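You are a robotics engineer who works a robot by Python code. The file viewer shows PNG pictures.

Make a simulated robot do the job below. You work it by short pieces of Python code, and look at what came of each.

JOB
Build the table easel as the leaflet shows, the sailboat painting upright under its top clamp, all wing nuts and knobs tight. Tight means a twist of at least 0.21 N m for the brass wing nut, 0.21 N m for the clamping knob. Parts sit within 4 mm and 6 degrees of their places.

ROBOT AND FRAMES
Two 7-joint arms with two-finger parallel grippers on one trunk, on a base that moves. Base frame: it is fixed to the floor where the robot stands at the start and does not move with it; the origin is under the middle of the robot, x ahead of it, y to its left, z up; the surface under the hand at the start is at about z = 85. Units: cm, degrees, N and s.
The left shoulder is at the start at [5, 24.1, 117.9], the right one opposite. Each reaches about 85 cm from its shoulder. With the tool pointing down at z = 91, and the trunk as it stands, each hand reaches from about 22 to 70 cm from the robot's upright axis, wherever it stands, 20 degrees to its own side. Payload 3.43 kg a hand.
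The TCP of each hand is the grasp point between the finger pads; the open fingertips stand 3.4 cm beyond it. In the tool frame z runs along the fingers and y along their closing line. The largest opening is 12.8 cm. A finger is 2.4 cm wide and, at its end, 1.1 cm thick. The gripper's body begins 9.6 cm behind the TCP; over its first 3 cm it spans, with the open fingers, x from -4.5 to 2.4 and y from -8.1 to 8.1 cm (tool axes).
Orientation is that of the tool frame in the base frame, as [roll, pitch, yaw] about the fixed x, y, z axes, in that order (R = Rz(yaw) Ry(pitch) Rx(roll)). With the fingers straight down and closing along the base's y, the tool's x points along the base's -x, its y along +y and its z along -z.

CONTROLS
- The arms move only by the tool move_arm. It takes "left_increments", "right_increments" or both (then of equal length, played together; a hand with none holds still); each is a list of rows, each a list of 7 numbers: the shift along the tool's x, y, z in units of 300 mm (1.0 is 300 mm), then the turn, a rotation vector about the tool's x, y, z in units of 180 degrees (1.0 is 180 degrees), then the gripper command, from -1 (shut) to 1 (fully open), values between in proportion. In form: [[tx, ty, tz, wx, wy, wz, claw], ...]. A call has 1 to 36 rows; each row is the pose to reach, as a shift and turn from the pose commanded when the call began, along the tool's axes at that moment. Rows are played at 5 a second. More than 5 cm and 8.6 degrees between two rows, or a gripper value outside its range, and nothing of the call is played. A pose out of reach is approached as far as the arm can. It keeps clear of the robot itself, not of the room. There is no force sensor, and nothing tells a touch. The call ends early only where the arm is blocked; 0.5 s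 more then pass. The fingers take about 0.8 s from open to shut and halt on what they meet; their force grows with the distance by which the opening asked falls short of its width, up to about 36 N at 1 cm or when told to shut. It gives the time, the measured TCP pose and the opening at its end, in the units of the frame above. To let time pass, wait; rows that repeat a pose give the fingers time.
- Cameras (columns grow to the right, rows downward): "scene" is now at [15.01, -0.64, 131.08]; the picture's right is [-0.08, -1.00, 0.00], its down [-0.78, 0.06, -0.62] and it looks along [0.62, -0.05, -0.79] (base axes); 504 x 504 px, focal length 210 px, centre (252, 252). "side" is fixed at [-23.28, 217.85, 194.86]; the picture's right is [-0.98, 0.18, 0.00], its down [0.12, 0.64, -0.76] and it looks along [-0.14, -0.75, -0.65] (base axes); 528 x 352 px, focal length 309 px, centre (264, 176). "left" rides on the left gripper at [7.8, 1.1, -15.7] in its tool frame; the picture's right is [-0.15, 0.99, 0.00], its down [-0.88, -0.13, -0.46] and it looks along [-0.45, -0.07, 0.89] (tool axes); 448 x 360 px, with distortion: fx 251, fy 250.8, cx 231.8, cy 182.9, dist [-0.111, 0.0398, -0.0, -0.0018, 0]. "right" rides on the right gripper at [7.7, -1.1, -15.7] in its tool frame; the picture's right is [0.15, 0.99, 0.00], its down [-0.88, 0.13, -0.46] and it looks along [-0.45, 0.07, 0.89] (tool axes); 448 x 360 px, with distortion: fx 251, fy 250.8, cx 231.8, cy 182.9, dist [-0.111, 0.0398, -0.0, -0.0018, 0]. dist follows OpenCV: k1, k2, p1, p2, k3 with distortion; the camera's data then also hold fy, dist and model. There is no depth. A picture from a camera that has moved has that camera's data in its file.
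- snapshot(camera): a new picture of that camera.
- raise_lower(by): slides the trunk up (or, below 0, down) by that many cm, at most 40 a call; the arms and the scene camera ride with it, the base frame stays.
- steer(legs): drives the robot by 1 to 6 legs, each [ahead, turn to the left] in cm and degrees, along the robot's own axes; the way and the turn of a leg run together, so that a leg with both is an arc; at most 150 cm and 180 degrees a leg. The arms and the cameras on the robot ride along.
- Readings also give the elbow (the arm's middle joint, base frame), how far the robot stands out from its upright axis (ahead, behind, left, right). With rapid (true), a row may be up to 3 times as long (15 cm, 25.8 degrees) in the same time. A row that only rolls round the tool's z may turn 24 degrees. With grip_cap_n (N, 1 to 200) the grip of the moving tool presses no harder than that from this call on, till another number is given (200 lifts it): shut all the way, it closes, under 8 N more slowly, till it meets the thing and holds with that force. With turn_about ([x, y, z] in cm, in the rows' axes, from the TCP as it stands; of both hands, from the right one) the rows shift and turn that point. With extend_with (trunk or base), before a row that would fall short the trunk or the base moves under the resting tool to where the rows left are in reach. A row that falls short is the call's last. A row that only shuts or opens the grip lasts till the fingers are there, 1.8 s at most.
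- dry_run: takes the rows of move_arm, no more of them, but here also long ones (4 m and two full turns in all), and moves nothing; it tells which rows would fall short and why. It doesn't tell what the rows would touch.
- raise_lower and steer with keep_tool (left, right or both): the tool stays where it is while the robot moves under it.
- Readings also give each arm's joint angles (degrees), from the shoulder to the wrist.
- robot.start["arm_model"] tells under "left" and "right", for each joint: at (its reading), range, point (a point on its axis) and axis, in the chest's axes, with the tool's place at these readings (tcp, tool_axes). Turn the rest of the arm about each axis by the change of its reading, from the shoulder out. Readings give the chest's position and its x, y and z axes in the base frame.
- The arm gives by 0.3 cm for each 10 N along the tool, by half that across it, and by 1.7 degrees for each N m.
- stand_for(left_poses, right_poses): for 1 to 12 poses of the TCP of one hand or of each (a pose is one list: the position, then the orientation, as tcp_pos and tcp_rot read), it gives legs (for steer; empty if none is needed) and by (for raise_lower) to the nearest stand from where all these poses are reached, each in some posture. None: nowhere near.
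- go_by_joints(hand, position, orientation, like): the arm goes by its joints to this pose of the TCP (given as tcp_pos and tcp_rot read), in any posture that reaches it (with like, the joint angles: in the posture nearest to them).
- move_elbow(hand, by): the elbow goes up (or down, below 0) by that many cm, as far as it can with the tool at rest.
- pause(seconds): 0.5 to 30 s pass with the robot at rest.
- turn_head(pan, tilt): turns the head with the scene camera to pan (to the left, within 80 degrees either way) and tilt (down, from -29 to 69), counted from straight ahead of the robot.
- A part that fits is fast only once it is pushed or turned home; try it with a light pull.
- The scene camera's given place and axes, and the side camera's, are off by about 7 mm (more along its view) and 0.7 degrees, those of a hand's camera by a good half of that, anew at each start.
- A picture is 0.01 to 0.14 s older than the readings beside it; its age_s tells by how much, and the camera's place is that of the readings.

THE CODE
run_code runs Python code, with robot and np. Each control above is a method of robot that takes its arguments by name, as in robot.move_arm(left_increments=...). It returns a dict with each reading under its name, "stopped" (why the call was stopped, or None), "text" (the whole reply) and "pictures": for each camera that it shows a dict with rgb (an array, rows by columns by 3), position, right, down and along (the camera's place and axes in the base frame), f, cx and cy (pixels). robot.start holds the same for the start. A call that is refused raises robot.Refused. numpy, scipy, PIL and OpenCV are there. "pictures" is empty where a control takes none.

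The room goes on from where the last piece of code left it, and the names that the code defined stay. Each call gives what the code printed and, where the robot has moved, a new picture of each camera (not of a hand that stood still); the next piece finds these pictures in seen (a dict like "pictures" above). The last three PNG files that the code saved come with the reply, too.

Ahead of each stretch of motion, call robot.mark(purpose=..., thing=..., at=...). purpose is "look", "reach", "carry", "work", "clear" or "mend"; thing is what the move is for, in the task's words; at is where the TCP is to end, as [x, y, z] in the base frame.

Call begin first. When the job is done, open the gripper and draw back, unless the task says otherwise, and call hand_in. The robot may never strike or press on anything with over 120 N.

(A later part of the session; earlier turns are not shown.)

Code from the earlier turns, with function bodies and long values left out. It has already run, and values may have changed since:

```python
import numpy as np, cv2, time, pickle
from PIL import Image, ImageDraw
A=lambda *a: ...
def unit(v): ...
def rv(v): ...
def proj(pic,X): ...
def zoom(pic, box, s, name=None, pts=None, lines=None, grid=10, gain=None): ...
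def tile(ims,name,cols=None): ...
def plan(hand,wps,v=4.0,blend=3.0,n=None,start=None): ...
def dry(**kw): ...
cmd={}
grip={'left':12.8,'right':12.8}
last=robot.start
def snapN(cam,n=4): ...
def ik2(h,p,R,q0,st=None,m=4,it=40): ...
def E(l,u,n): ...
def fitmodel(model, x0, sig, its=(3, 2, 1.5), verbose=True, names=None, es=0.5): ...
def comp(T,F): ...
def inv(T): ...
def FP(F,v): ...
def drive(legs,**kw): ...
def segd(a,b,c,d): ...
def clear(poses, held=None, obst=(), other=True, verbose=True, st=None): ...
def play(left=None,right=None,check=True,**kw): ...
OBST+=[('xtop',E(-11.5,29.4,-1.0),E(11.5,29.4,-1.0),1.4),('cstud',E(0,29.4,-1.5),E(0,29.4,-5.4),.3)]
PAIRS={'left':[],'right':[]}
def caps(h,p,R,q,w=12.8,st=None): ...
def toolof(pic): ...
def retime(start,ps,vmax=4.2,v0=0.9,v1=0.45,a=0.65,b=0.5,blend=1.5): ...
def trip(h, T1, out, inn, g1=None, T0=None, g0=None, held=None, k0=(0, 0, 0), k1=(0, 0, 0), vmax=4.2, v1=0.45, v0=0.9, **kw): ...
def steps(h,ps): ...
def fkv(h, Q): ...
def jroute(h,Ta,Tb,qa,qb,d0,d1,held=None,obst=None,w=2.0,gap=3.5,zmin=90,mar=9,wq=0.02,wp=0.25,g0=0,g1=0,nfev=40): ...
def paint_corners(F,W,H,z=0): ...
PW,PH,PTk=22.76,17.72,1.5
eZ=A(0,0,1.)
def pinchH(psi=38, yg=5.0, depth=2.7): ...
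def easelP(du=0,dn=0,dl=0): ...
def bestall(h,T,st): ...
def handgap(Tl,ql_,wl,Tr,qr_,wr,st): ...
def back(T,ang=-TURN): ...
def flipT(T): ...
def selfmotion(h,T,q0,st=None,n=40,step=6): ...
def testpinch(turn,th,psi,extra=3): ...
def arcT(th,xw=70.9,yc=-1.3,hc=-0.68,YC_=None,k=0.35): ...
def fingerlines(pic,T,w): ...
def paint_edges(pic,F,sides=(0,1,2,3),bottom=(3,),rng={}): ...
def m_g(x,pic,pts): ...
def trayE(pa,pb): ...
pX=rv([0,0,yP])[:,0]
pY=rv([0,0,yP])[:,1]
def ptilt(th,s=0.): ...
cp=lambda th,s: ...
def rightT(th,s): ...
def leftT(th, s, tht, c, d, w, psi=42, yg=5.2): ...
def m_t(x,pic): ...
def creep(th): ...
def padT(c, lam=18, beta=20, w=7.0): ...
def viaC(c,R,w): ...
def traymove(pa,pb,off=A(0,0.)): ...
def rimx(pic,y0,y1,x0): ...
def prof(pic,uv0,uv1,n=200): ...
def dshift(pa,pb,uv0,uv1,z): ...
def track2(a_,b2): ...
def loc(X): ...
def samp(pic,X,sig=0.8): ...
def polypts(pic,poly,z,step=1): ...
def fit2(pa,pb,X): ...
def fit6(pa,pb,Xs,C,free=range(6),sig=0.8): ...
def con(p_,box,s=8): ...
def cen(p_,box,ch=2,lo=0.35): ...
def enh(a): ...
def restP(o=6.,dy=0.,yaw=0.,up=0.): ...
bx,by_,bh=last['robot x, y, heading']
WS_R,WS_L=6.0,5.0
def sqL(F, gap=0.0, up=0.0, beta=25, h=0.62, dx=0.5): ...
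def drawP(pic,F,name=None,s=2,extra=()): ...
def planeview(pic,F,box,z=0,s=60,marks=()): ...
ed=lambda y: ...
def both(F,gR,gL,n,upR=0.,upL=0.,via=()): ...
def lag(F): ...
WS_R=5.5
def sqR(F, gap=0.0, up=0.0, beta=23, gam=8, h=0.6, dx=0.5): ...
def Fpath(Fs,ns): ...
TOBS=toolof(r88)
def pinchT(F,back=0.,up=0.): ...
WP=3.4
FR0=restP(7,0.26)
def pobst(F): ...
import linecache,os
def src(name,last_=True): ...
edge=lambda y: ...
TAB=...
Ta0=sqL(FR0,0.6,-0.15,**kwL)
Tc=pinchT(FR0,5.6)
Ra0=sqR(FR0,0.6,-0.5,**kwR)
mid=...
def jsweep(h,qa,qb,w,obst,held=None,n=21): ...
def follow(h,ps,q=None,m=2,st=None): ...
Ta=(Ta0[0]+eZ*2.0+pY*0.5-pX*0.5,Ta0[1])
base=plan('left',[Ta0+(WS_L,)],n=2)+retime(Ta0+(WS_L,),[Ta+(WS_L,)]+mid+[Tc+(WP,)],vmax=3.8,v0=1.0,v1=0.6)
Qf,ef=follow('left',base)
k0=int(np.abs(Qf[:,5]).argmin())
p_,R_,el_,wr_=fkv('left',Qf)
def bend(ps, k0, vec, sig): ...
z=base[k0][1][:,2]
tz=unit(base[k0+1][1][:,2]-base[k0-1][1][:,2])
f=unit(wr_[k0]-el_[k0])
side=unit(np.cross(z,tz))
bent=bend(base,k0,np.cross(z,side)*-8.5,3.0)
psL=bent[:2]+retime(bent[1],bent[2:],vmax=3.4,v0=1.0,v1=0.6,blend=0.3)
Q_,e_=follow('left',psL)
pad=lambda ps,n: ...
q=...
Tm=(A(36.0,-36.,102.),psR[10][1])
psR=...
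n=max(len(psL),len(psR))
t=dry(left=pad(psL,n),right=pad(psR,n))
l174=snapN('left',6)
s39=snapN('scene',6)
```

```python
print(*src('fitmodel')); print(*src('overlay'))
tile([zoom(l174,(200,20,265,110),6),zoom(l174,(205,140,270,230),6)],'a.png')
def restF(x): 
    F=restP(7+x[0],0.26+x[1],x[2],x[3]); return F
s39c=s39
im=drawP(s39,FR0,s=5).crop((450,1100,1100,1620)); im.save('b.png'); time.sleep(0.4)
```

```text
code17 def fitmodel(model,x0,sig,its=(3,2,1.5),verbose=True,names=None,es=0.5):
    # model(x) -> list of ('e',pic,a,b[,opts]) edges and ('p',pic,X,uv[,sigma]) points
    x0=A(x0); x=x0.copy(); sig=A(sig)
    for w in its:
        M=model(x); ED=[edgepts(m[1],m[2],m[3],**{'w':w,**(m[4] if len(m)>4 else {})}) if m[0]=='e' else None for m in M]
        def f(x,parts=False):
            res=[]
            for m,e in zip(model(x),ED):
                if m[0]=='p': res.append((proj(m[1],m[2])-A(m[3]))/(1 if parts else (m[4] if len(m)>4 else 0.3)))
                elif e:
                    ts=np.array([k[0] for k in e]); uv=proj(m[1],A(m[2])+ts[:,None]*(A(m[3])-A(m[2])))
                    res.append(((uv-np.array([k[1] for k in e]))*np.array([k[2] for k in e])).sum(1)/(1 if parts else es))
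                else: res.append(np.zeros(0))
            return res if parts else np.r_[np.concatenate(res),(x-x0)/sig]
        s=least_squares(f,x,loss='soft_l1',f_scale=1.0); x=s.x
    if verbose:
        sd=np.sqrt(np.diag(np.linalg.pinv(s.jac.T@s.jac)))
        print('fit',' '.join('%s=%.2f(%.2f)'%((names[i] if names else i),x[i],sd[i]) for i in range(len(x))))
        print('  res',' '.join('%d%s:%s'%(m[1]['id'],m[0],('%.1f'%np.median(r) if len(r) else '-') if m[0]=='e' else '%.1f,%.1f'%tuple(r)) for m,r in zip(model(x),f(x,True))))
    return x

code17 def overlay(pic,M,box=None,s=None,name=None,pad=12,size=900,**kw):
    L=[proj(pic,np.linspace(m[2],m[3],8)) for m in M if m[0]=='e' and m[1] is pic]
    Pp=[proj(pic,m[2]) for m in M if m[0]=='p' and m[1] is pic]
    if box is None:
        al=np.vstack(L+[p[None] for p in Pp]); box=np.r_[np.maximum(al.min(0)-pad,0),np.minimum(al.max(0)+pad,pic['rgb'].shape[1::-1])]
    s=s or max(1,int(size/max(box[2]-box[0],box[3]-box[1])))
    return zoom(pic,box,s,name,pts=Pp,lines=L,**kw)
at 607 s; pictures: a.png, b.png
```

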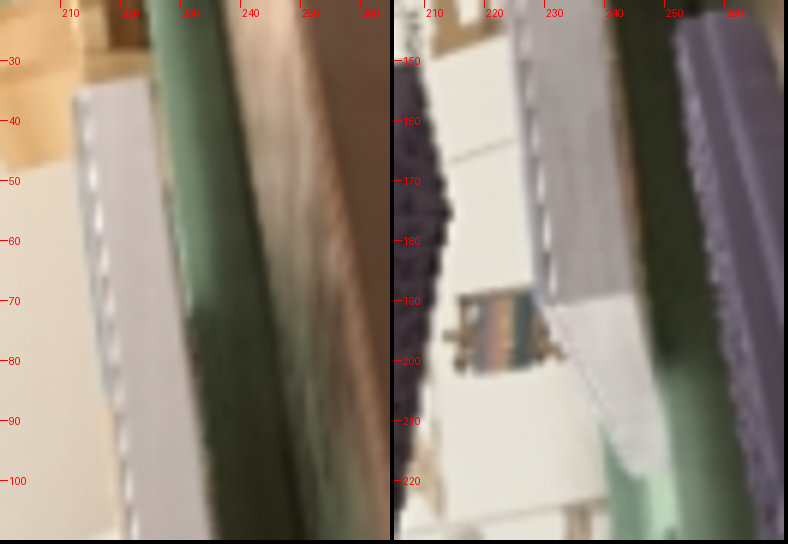

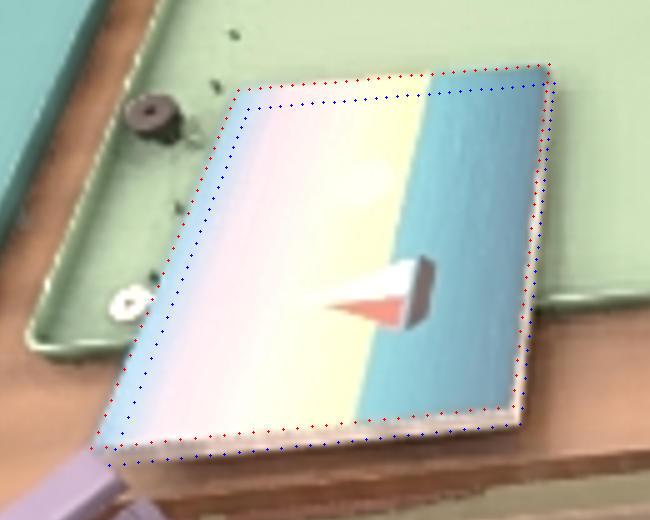

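```python
def m_(x):
    F=restF(x); C=paint_corners(F,PW,PH); B=paint_corners(F,PW,PH,-PTk)
    return [('p',l174,C[0],(213,35.3),0.6),('p',l174,B[0],(224.3,32.7),0.6),('p',l174,C[3],(229.3,190.7),0.6),('p',l174,B[3],(245.7,189.0),0.6),('p',l174,B[2],(251.5,218.5),0.8),('p',l174,C[2],(244,219),0.8)]
x=fitmodel(m_,[0,0,0,0],[0.3,0.3,0.7,0.2],its=(2,),names=['o','dy','yaw','up'])
FR1=restF(x); Tl=toolof(l174); e=comp(cmd['left'],inv(Tl)); print('cmd vs picture',(cmd['left'][0]-Tl[0]).round(2))
FR1c=comp(e,FR1); print(FR1c[0]-FR0[0])
HP=pinchH(42,5.2,2.6); Tp=pinchT(FR1c); print(Tp[0])
psL=retime(cmd['left']+(WP,),[(Tp[0]-Tp[1][:,2]*4.6,Tp[1],WP),Tp+(WP,)],vmax=1.6,v0=1.0,v1=0.6,blend=0.5); print(len(psL)); print(follow('left',psL)[0][-1].round(0))
print('lowest finger point',min(FP(Tp,(sx*1.2,WP/2+t,z))[2] for sx in(-1,1) for t,z in((1.1,3.4),(1.7,-0.6))), [FP(Tp,(sx,8.1,-9.6)).round(1) for sx in(-4.5,2.4)])
t=dry(left=psL); assert 'every row' in t,t
robot.mark(purpose='reach',thing='the sailboat painting',at=[float(v) for v in Tp[0]])
r=play(left=psL)
l175=snapN('left',4)
r=play(left=[Tp+(0.0,)]*2,grip_cap_n=12)
l176=snapN('left',4); s40=snapN('scene',4)
tile([zoom(p_,(170,110,300,250),3.5) for p_ in (l175,l176)],'a.png'); tile([zoom(p_,(90,220,210,340),4) for p_ in (s39,s40)],'b.png'); time.sleep(0.4)
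```

```text
fit o=-0.08(0.09) dy=0.09(0.06) yaw=-0.19(0.25) up=-0.13(0.04)
  res 347p:-1.2,-0.1 347p:1.0,0.2 347p:-0.5,0.2 347p:0.1,-0.3 347p:1.2,-0.4 347p:0.2,0.2
cmd vs picture [ 0.02 -0.1   0.14]
[ 0.1  -0.04  0.03]
[35.34  6.03 88.48]
5
[  75.   84. -144.  118.   66.   53.   78.]
lowest finger point 85.06017021993448 [array([31.5, 16.2, 80.8]), array([26.4, 11.6, 81.3])]
t 608.1 stopped None base [-2.72, -14.38, -7.2] chest z 117.6
  left [35.22  5.99 88.5 ] [-94.3, -4.0, -137.6] w 3.39 q [65.6, 85.9, -133.2, 119.3, 64.7, 50.8, 78.2] err(tool) [ 0.12 -0.01 -0.05] [ 0.01 -0.27 -0.06]
shots [('left', 349)]
t 610.4 stopped None base [-2.72, -14.38, -7.2] chest z 117.6
  left [35.23  5.99 88.53] [-94.4, -4.0, -137.6] w 1.22 q [65.7, 86.1, -133.2, 119.5, 64.6, 50.4, 78.4] err(tool) [ 0.11 -0.04 -0.05] [-0.09 -0.27 -0.06]
shots [('left', 350)]
shots [('scene', 351)]
at 610 s; pictures: scene, left, side, a.png, b.png
```

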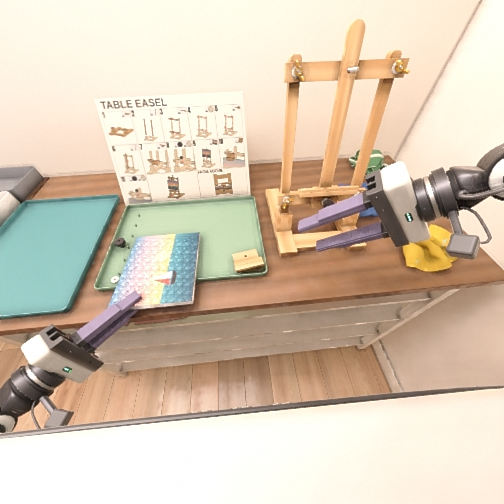

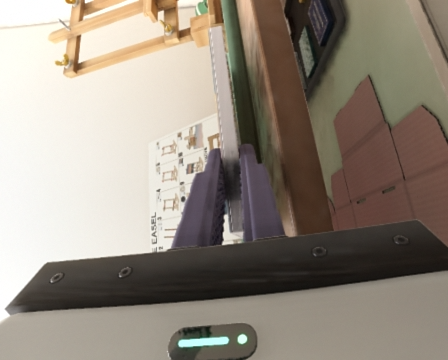

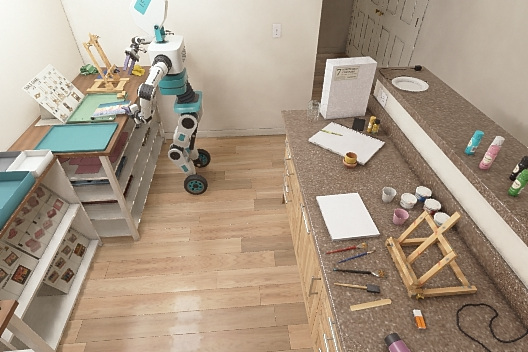

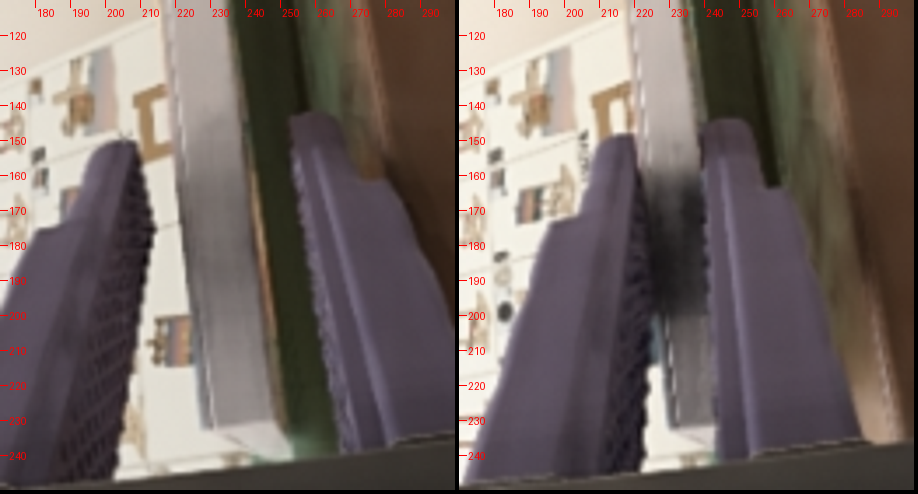

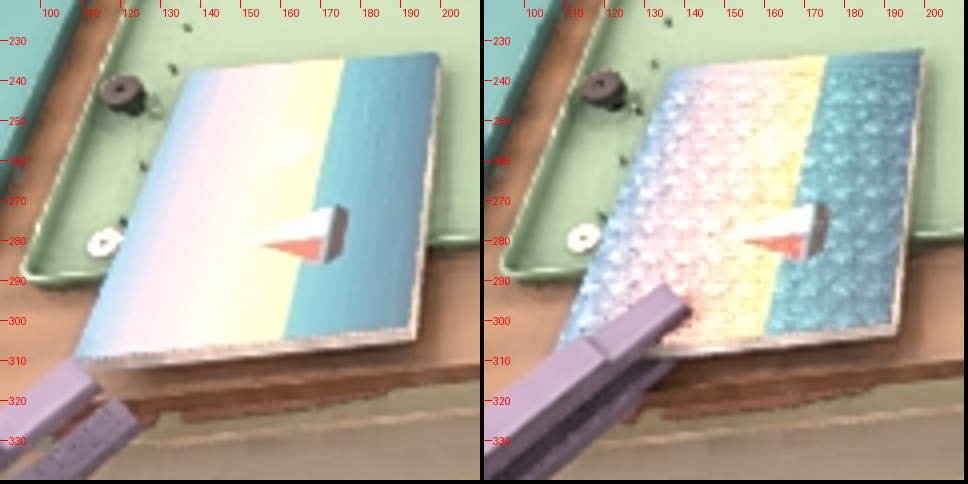

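```python
psL=retime(cmd['left']+(0.,),[(cmd['left'][0]+eZ*3.0,cmd['left'][1],0.)],vmax=1.2,v0=0.5,v1=0.6); print(len(psL))
robot.mark(purpose='carry',thing='the sailboat painting',at=[float(v) for v in psL[-1][0]])
r=play(left=psL)
l177=snapN('left',4); s41=snapN('scene',4); r114=snapN('right',4)
Fh=comp(cmd['left'],HP)
tile([zoom(p_,(190,10,280,250),3.5) for p_ in (l176,l177)],'a.png')
drawP(s41,Fh,s=5).crop((400,1050,1100,1700)).save('b.png'); drawP(r114,Fh,s=4).crop((950,0,1500,600)).save('c.png'); time.sleep(0.4)
```

```text
4
t 611.7 stopped None base [-2.72, -14.38, -7.2] chest z 117.6
  left [35.25  6.02 91.41] [-94.3, -3.9, -137.7] w 1.22 q [67.7, 92.4, -130.3, 124.3, 60.9, 44.9, 82.2] err(tool) [ 0.07  0.08 -0.05] [ 0.   -0.18  0.05]
shots [('left', 352)]
shots [('scene', 353)]
shots [('right', 354)]
at 612 s; pictures: scene, left, side, a.png, b.png, c.png
```

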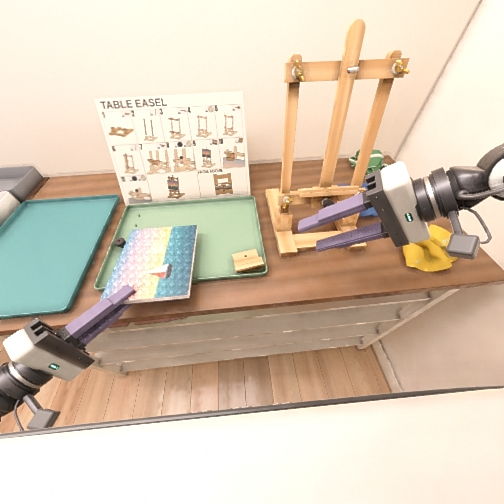

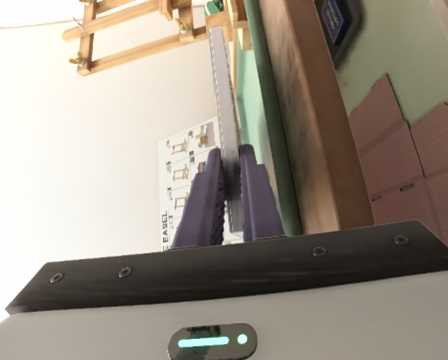

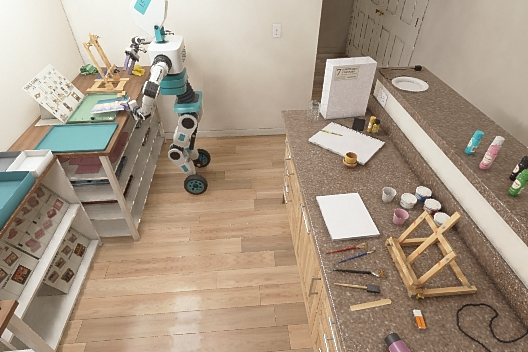

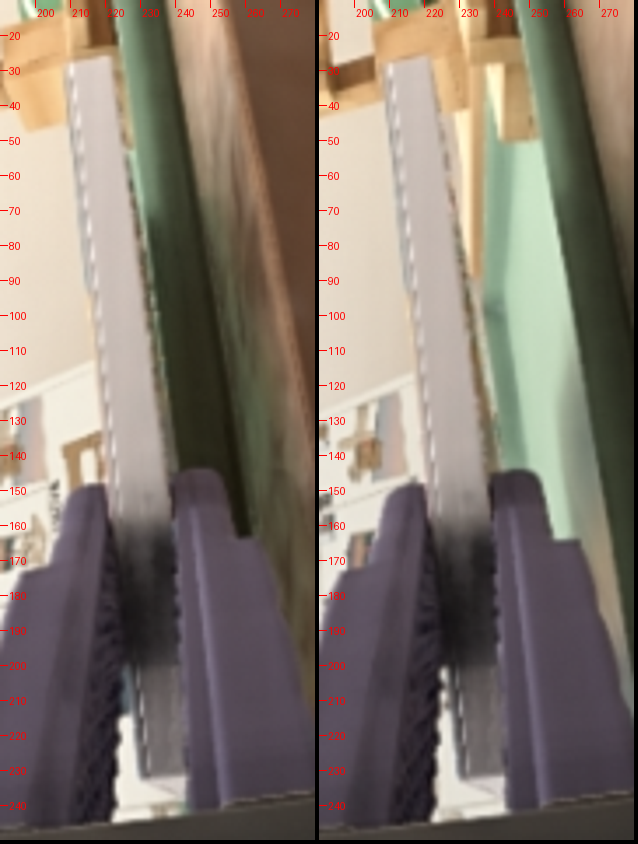

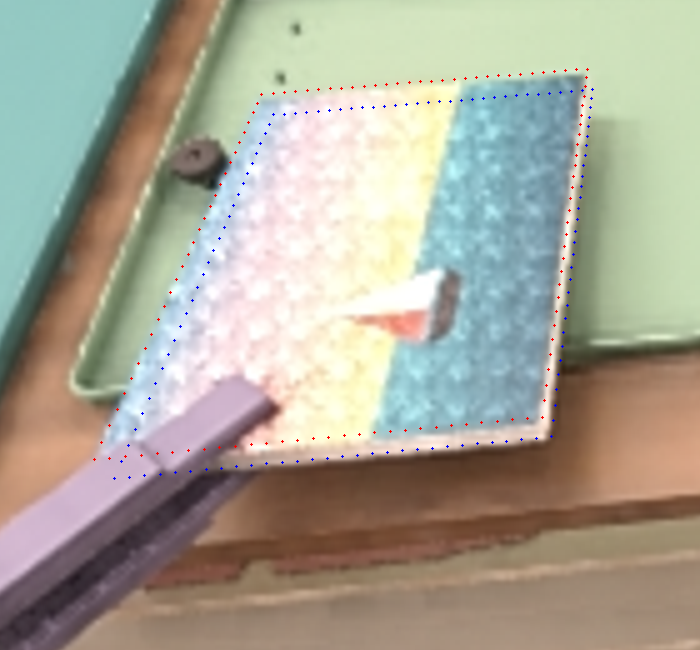

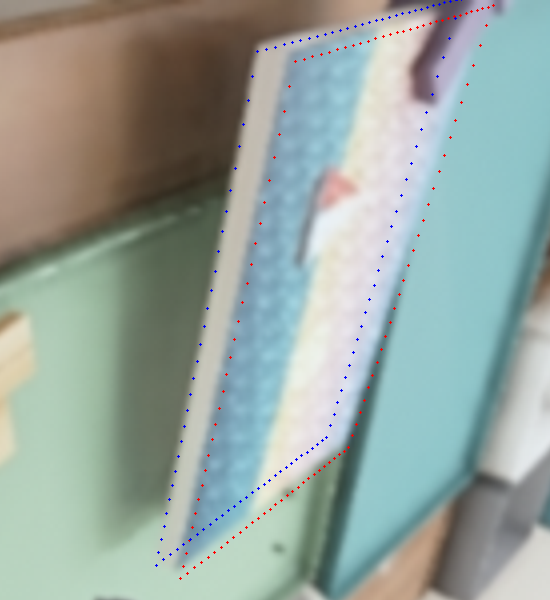

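```python
def heldP(HP):
    C=paint_corners(HP,PW-1.2,PH-1.2,-PTk/2); return [(C[i],C[(i+1)%4],0.9) for i in range(4)]+[((C[0]+C[3])/2,(C[1]+C[2])/2,0.8)]
bx,by_,bh=last['robot x, y, heading']; H40=-40.1; B0=A(bx,by_,0)
def turnT(T,a): Rz=rv([0,0,a]); return B0+Rz@(T[0]-B0),Rz@T[1]
st40=(bx,by_,H40,117.9)
for du,dn in((0,0),(1.3,4)):
    T=comp(easelP(du,dn),inv(HP)); 
    for sd in ([112,60,-101,82,-44,65,147],[80,60,-80,82,-44,65,147],[50,70,-60,82,-20,65,120]):
        q,e,el=ik2('left',*T,sd,st40,it=80); print(T[0].round(1),q.round(0),e,el.round(0))
Fe=easelP(1.3,4); print(Fe[0])
for rad,bear,yw in((48,-22,-14),(48,-18,-12),(48,-25,-17)):
    Fr=(A(bx+rad*np.cos(np.radians(bear)),by_+rad*np.sin(np.radians(bear)),108.5),rv([0,0,yw])@Fe[1]); T=turnT(comp(Fr,inv(HP)),bh-H40)
    q,e,el=ik2('left',*T,[80,70,-100,100,-20,65,130],it=80); print(rad,bear,T[0].round(1),q.round(0),e,el.round(0),np.linalg.norm((paint_corners(Fr,PW,PH,-PTk)-B0)[:,:2],axis=1).round(1))
```

```text
[ 55.5 -32.5 114. ] [ 112.   59. -101.   83.  -44.   65.  147.] 0.01 [ 46.  10. 124.]
[ 55.5 -32.5 114. ] [ 96.  59. -78.  83. -55.  71. 153.] 0.0 [ 46.   9. 120.]
[ 55.5 -32.5 114. ] [ 87.  58. -65.  83. -62.  75. 156.] 0.01 [ 47.   9. 118.]
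[ 51.9 -32.1 116.1] [ 116.   62. -101.   91.  -46.   64.  155.] 0.0 [ 45.  12. 125.]
[ 51.9 -32.1 116.1] [ 99.  62. -78.  91. -56.  70. 160.] 0.01 [ 46.  11. 121.]
[ 51.9 -32.1 116.1] [ 89.  60. -63.  91. -62.  75. 163.] 0.01 [ 46.  10. 118.]
[ 48.76 -43.14 111.27]
48 -22 [ 43.8   6.2 113.3] [107.  77. -89. 100. -42.  78. 141.] 0.0 [ 18.  37. 120.] [48.4 49.2 53.  52.3]
48 -18 [ 42.6   9.4 113.3] [107.  82. -88. 100. -42.  81. 140.] 0.0 [ 15.  38. 119.] [48.8 48.8 52.7 52.7]
48 -25 [ 44.8   3.7 113.3] [106.  72. -90.  97. -42.  77. 140.] 0.0 [ 20.  36. 121.] [48.4 49.2 53.  52.3]
at 612 s; pictures: none, as the robot has not moved
```

```python
rad,bear,yw=48,-23,-15
Fr=(A(bx+rad*np.cos(np.radians(bear)),by_+rad*np.sin(np.radians(bear)),109.0),rv([0,0,yw])@Fe[1]); Tride=turnT(comp(Fr,inv(HP)),bh-H40)
mid=jroute('left',cmd['left'],Tride,A(last['left_joint angles']),A(95,76,-78,99,-46,80,143),(0,0,2.0),(0,0,-0.5),held=heldP(HP),obst=OBST+TAB,w=1.3,gap=3.5,zmin=70,nfev=50)
psL=retime(cmd['left']+(0.,),mid,vmax=3.4,v0=0.8,v1=0.7); print(len(psL),steps('left',psL))
Q_,e_=follow('left',psL); print(Q_[::3].round(0),Q_[-1].round(0),e_.max())
print([round(paint_corners(comp(p[:2],HP),PW,PH,-PTk)[:,2].min(),1) for p in psL])
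clear({'left':psL},{'left':heldP(HP)},OBST+TAB); print(dry(left=psL))
```

```text
jroute cost 66 length 58 q mid [ 79.  96. -99. 116.  -9.  46. 131.]
21 (np.float64(1.5077408804217742), np.float64(6.117508558916682))
[[  68.   93. -129.  125.   58.   44.   84.]
 [  71.   97. -122.  122.   41.   40.   96.]
 [  73.   98. -110.  119.   16.   40.  113.]
 [  76.   96.  -97.  116.   -6.   45.  129.]
 [  81.   91.  -87.  110.  -23.   56.  139.]
 [  88.   83.  -81.  104.  -35.   68.  143.]
 [  95.   76.  -77.   99.  -43.   78.  143.]] [ 96.  75. -77.  99. -45.  80. 143.] 0.02
[np.float64(89.1), np.float64(90.1), np.float64(91.3), np.float64(92.0), np.float64(92.1), np.float64(92.2), np.float64(92.3), np.float64(92.6), np.float64(93.1), np.float64(93.6), np.float64(94.1), np.float64(94.6), np.float64(95.0), np.float64(95.6), np.float64(96.2), np.float64(97.0), np.float64(97.9), np.float64(98.9), np.float64(99.4), np.float64(99.7), np.float64(100.0)]
rows 21 ik {'left': 0.02} closest [((0.3, 0), ('left', 'body', 'table')), ((2.1, 0), ('left', 'held', 'trays')), ((3.7, 0), ('left', 'held', 'table')), ((4.1, 0), ('left', 'finger', 'table')), ((4.2, 2), ('left', 'body', 'tab')), ((4.4, 0), ('left', 'finger', 'tab'))]
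   left q end [ 96.  75. -77.  99. -45.  80. 143.] min [  68.   75. -129.   99.  -45.   39.   84.] max [ 96.  98. -77. 125.  58.  80. 143.]
every row is in reach
at 612 s; pictures: scene, side
```

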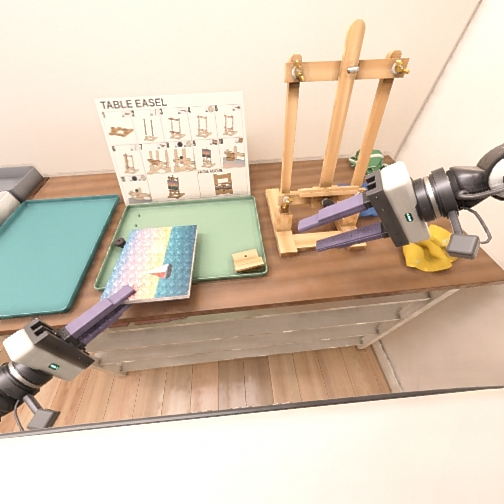

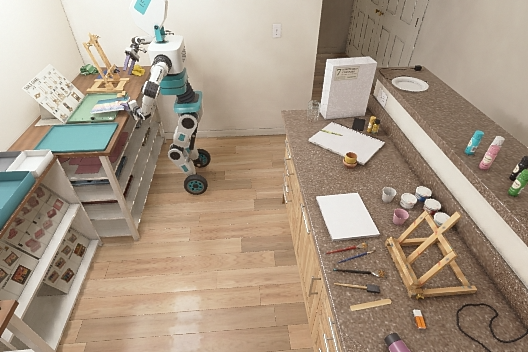

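```python
robot.mark(purpose='carry',thing='the sailboat painting',at=[float(v) for v in psL[-1][0]])
r=play(left=psL)
l178=snapN('left',4); s42=snapN('scene',4)
Fh=comp(cmd['left'],HP)
tile([zoom(p_,(190,10,280,250),3) for p_ in (l177,l178)],'a.png')
drawP(s42,Fh,s=3).crop((100,200,900,900)).save('b.png'); time.sleep(0.4)
# the sweep of the turn
for a in np.linspace(0,H40-bh,6):
    st_=(bx,by_,bh+a,last['chest position'][2]); out=[]
    for h in('left','right'):
        T=turnT(cmd[h],a); C=caps(h,*T,A(last[h+'_joint angles']),max(grip[h],1.3),st_)+([('held',FP(T,u),FP(T,v),r_) for u,v,r_ in heldP(HP)] if h=='left' else [])
        out.append(min((round(segd(u,v,c,d)-r_-r2,1),n1,n2) for n1,u,v,r_ in C for n2,c,d,r2 in OBST)); out.append(round(min(min(u[1],v[1])-r_ for n1,u,v,r_ in C),1))
    print(round(a),out)
```

```text
t 616.4 stopped None base [-2.72, -14.38, -7.2] chest z 117.6
  left [ 43.96   5.41 113.71] [-161.1, 46.3, 115.7] w 1.21 q [93.7, 74.5, -73.5, 98.5, -45.5, 80.6, 143.6] err(tool) [ 0.18 -0.13  0.02] [0.01 0.13 0.08]
shots [('left', 355)]
shots [('scene', 356)]
0 [(np.float64(15.5), 'held', 'xlow'), np.float64(-17.8), (np.float64(11.7), 'finger', 'shelf'), np.float64(-75.0)]
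-7 [(np.float64(11.2), 'held', 'nutLL'), np.float64(-23.3), (np.float64(13.2), 'finger', 'shelf'), np.float64(-75.3)]
-13 [(np.float64(8.0), 'held', 'nutLL'), np.float64(-28.8), (np.float64(15.2), 'finger', 'cstud'), np.float64(-75.0)]
-20 [(np.float64(7.5), 'held', 'shelf'), np.float64(-34.5), (np.float64(18.3), 'finger', 'cstud'), np.float64(-73.9)]
-26 [(np.float64(8.6), 'held', 'shelf'), np.float64(-39.9), (np.float64(21.7), 'finger', 'shelf'), np.float64(-72.1)]
-33 [(np.float64(9.0), 'held', 'nutLL'), np.float64(-45.0), (np.float64(25.8), 'finger', 'shelf'), np.float64(-69.7)]
at 616 s; pictures: scene, left, side, a.png, b.png
```

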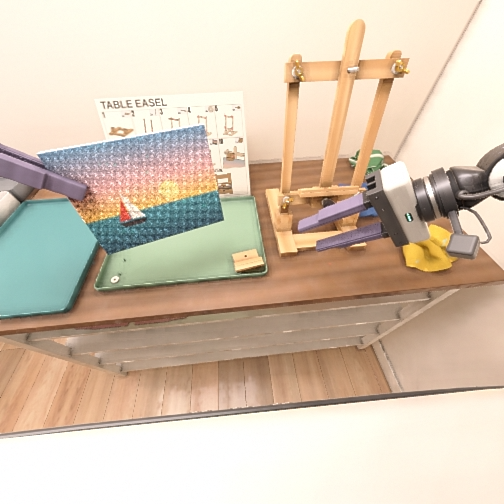

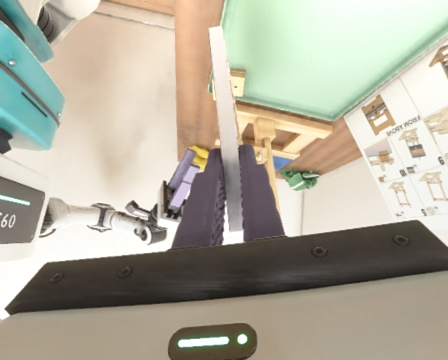

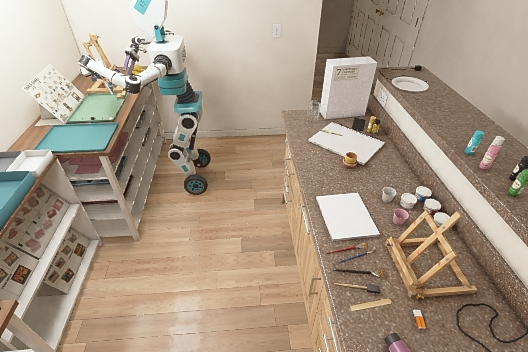

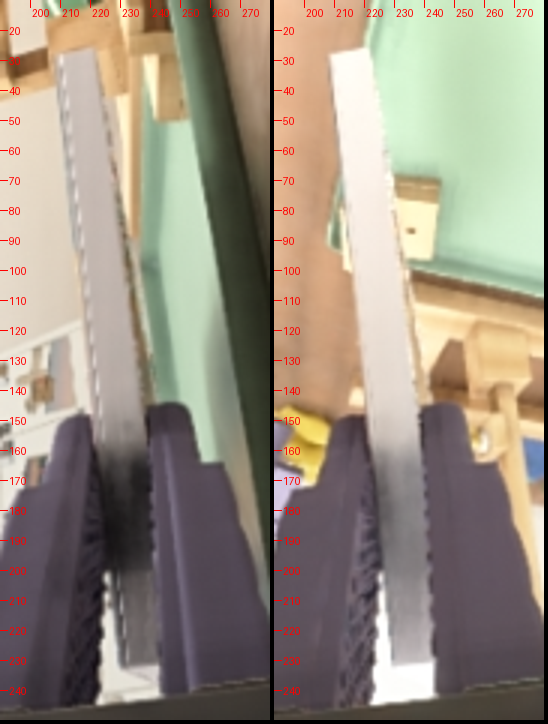

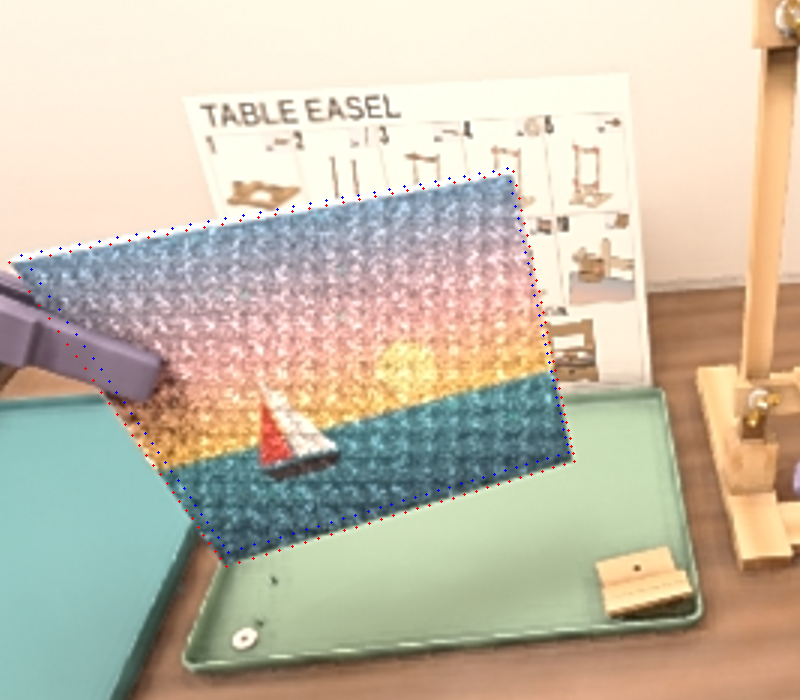

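```python
robot.mark(purpose='carry',thing='the sailboat painting',at=[float(v) for v in turnT(cmd['left'],H40-bh)[0]])
r=drive([[0,float(H40-bh)]])
PAIRS={h:[] for h in PAIRS}
for h in cmd: print(h,cmd[h][0].round(2),last[h+'_tcp_pos'])
s43=snapN('scene',4)
def drawE(pic,s=3,F=None,box=None):
    im=Image.fromarray(pic['rgb']).resize((pic['rgb'].shape[1]*s,pic['rgb'].shape[0]*s),Image.BICUBIC) if F is None else drawP(pic,F,s=s); d=ImageDraw.Draw(im)
    L=[(E(0.1+sg*1.41,9,-2.67),E(0.1+sg*1.41,34,-2.25)) for sg in(-1,1)]+[(E(-6.95,8.45,-5.25),E(7.15,8.45,-5.25)),(E(-6.95,7.7,-2.72),E(7.15,7.7,-2.72)),(E(0,29.47,-2.33),E(0,29.47,-5.3))]
    for a,b in L:
        for u in proj(pic,np.linspace(a,b,25))*s: d.ellipse([u[0]-1,u[1]-1,u[0]+1,u[1]+1],fill='lime')
    return im if box is None else im.crop([v*s for v in box])
drawE(s43,3,comp(cmd['left'],HP),(20,0,360,300)).save('a.png'); time.sleep(0.4)
```

```text
None
t 618.7 stopped None base [-2.37, -14.52, -40.2] chest z 117.6
  left [ 47.36 -23.59 113.66] [-160.9, 46.1, 82.5] w 1.21 q [93.6, 74.6, -73.4, 98.6, -45.5, 80.6, 143.6] err(tool) [ 0.11 -0.05  0.15] [ 0.14  0.29 -0.06]
  right [ 18.13 -53.56 102.06] [131.5, 3.6, 121.0] w 5.53 q [60.5, 76.1, -57.7, 127.5, -75.0, 51.4, -119.4] err(tool) [-0.    0.18  0.1 ] [-0.44 -0.08 -0.01]
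left [ 47.46 -23.59 113.83] [47.36, -23.59, 113.66]
right [ 17.96 -53.67 102.  ] [18.13, -53.56, 102.06]
shots [('scene', 357)]
at 619 s; pictures: scene, right, left, side, a.png
```

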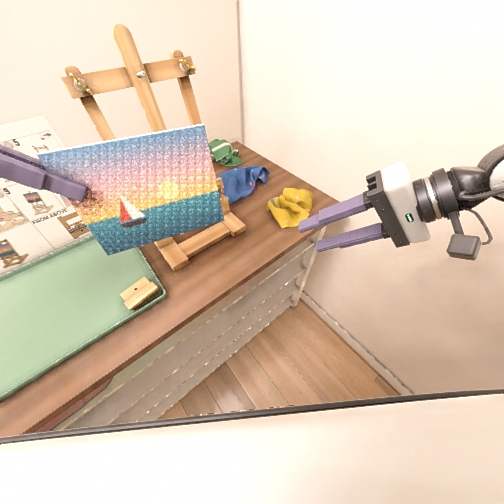

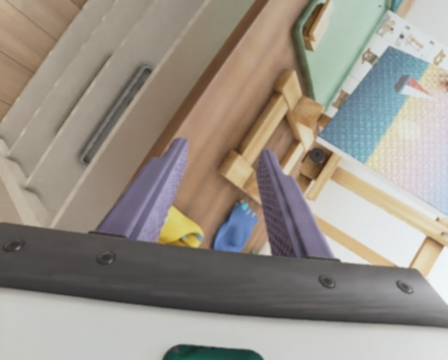

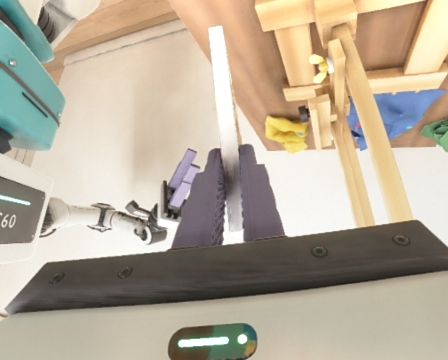

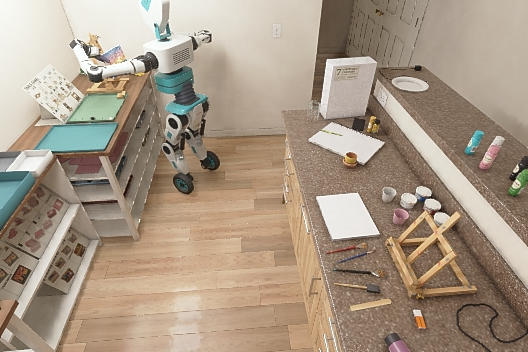

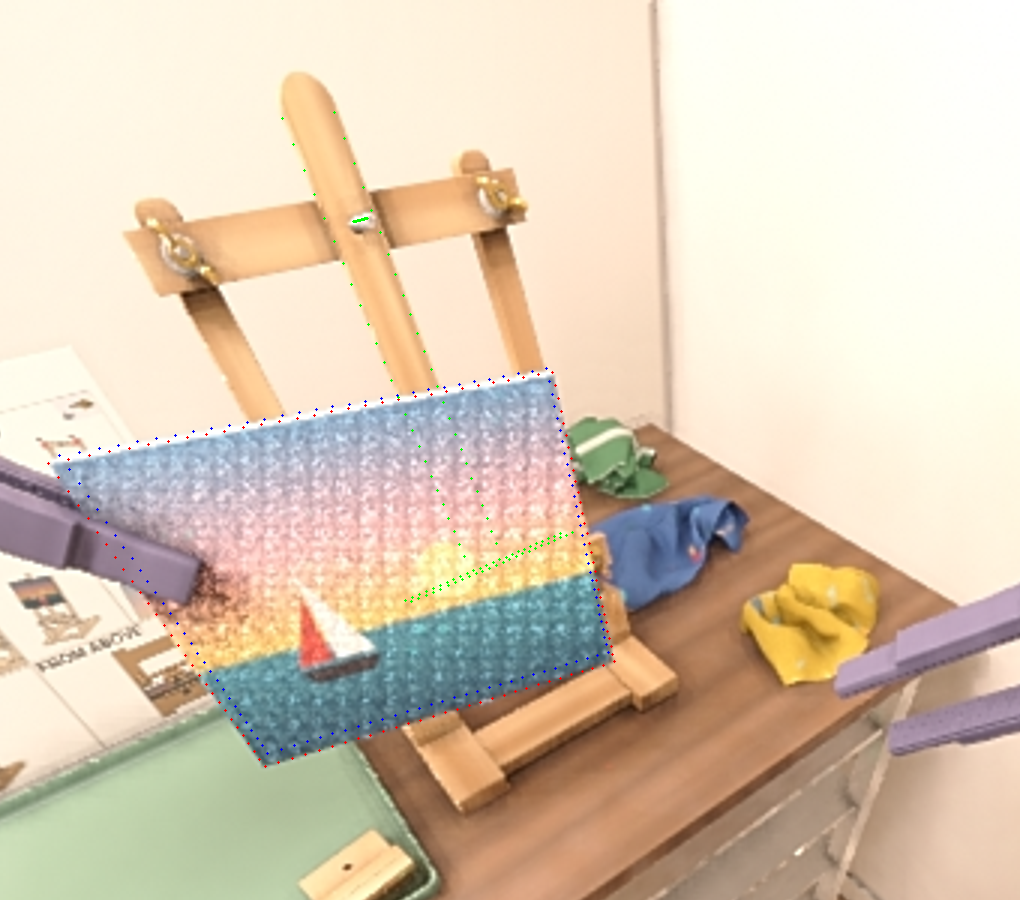

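```python
Th=comp(easelP(1.5,3.2),inv(HP)); Tv=comp(easelP(1.8,5.5,0.5),inv(HP))
psL=retime(cmd['left']+(0.,),[Tv+(0.,),Th+(0.,)],vmax=2.8,v0=0.9,v1=0.5,blend=2.0)
psR=retime(cmd['right']+(WS_R,),[TOBS+(WS_R,)],vmax=3.2,v0=1.2,v1=0.9)
n=max(len(psL),len(psR)); print(len(psL),len(psR),steps('left',psL),steps('right',psR)); psL=pad(psL,n); psR=pad(psR,n)
w=clear({'left':psL,'right':psR},{'left':heldP(HP)},OBST)
t=dry(left=psL,right=psR); assert 'every row' in t,t
assert min(v[0] for k,v in w.items())>0.3
robot.mark(purpose='carry',thing='the sailboat painting',at=[float(v) for v in psL[-1][0]])
r=play(left=psL,right=psR,check=False)
l179=snapN('left',6); r115=snapN('right',6); s44=snapN('scene',6)
Fh=comp(toolof(l179),HP)
drawE(s44,4,Fh,(70,40,300,270)).save('a.png'); drawE(l179,3,Fh,(150,0,400,260)).save('b.png'); drawE(r115,3,Fh,(130,0,448,240)).save('c.png'); time.sleep(0.4)
```

```text
8 9 (np.float64(2.6889647222846818), np.float64(4.600850170315306)) (np.float64(3.1525752286098747), np.float64(4.69760793483348))
rows 9 ik {'left': 0.01, 'right': 0.02} closest [((1.0, 7), ('left', 'held', 'shelf')), ((2.1, 7), ('left', 'held', 'cstud')), ((2.1, 8), ('left', 'held', 'nutTL')), ((2.2, 8), ('left', 'held', 'mast')), ((2.2, 8), ('left', 'held', 'nutTR')), ((2.5, 7), ('left', 'finger', 'uprL'))]
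   left q end [ 98.  62. -75.  90. -57.  72. 160.] min [ 94.  62. -75.  90. -57.  71. 146.] max [ 99.  74. -73.  98. -46.  80. 162.]
   right q end [  67.   35.  -51.   51.  -46.   78. -164.] min [  59.   35.  -57.   51.  -72.   52. -164.] max [  67.   75.  -51.  124.  -46.   78. -123.]
t 620.9 stopped None base [-2.37, -14.52, -40.3] chest z 117.6
  left [ 52.55 -32.06 115.92] [-160.6, 46.3, 98.2] w 1.21 q [96.9, 62.2, -74.3, 89.6, -56.6, 72.0, 159.8] err(tool) [ 0.25 -0.11  0.07] [ 0.22  0.04 -0.18]
  right [ 34.58 -66.48 104.75] [103.5, -6.4, 132.3] w 5.53 q [65.8, 34.1, -49.1, 50.5, -47.5, 79.0, -164.0] err(tool) [-0.1   0.11  0.21] [-0.64  0.   -0.37]
shots [('left', 358)]
shots [('right', 359)]
shots [('scene', 360)]
at 621 s; pictures: scene, right, left, side, a.png, b.png, c.png
```

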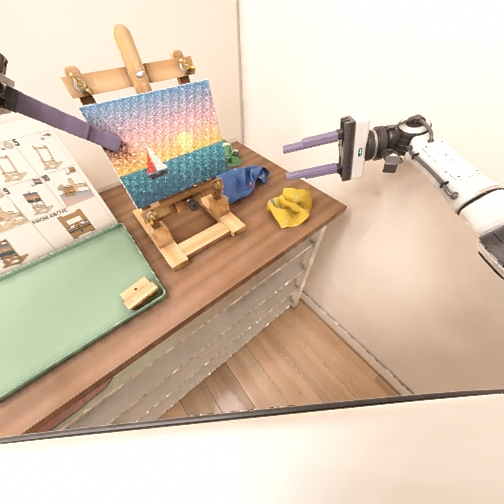

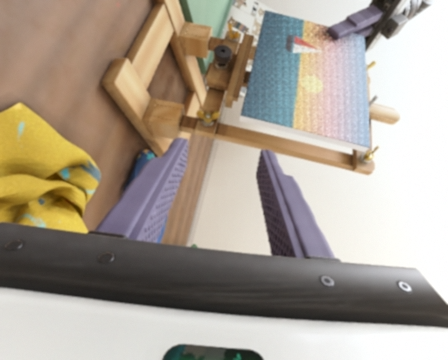

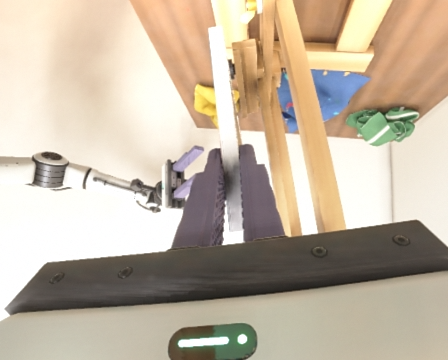

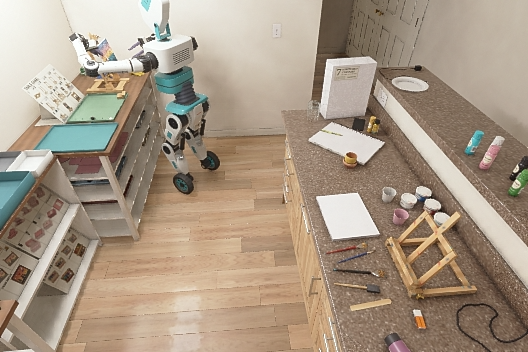

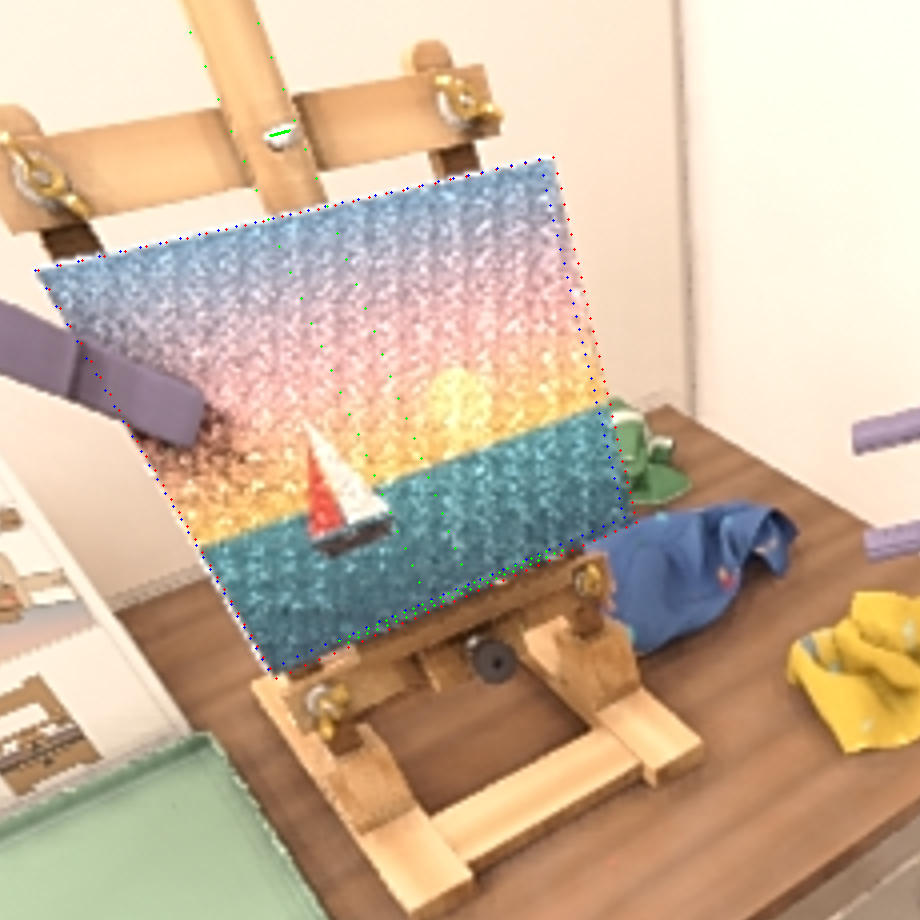

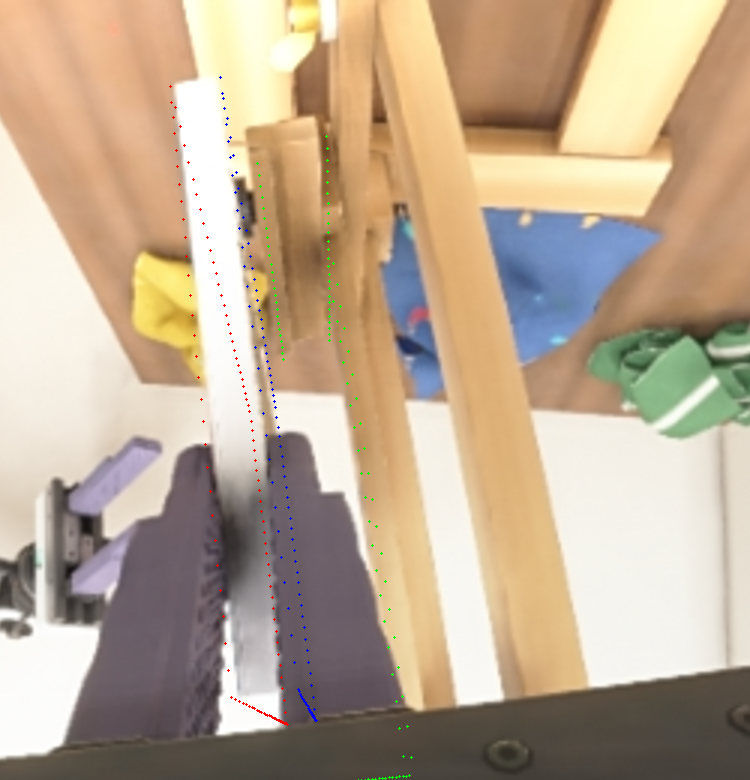

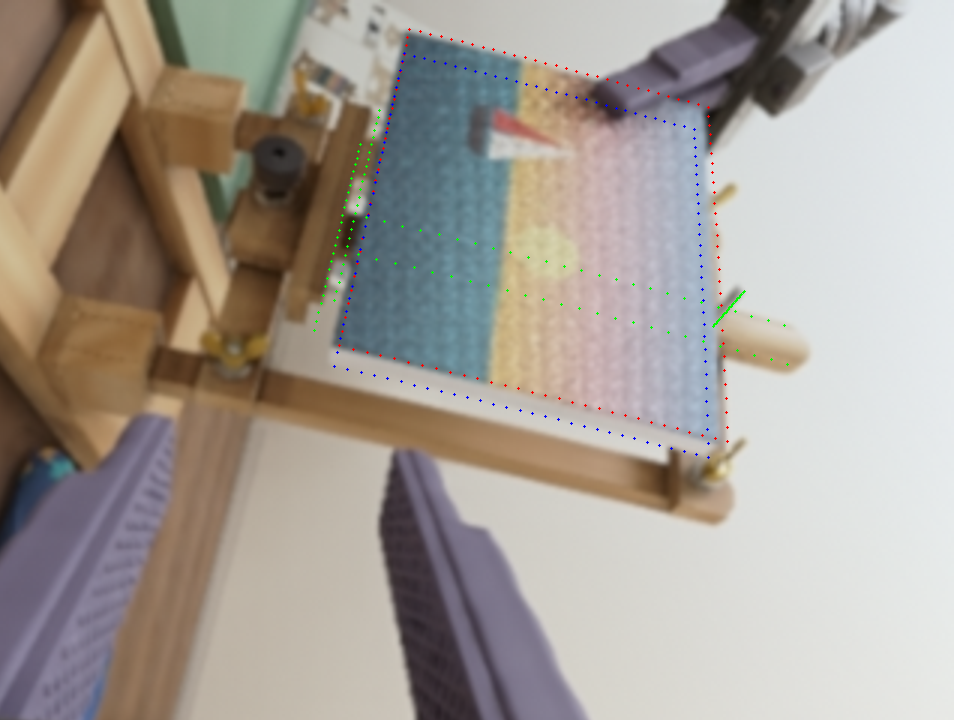

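```python
Th=comp(easelP(1.4,0.55),inv(HP))
psL=retime(cmd['left']+(0.,),[Th+(0.,)],vmax=1.0,v0=0.7,v1=0.4); print(len(psL))
robot.mark(purpose='carry',thing='the sailboat painting',at=[float(v) for v in psL[-1][0]])
r=play(left=psL)
l180=snapN('left',8); r116=snapN('right',8); s45=snapN('scene',8)
Fh=comp(toolof(l180),HP)
drawE(s45,5,Fh,(70,50,250,250)).save('a.png'); tile([zoom(l180,(190,0,280,150),5.5),drawE(l180,5,Fh,(190,0,280,150))],'b.png'); drawE(r116,5,Fh,(200,0,400,190)).save('c.png'); time.sleep(0.4)
```

```text
4
t 622.2 stopped None base [-2.37, -14.52, -40.3] chest z 117.6
  left [ 55.28 -32.53 115.3 ] [-160.6, 46.3, 98.2] w 1.21 q [95.9, 59.7, -74.4, 82.8, -56.4, 73.7, 155.2] err(tool) [0.07 0.07 0.16] [ 0.22  0.04 -0.18]
shots [('left', 361)]
shots [('right', 362)]
shots [('scene', 363)]
at 622 s; pictures: scene, left, side, a.png, b.png, c.png
```

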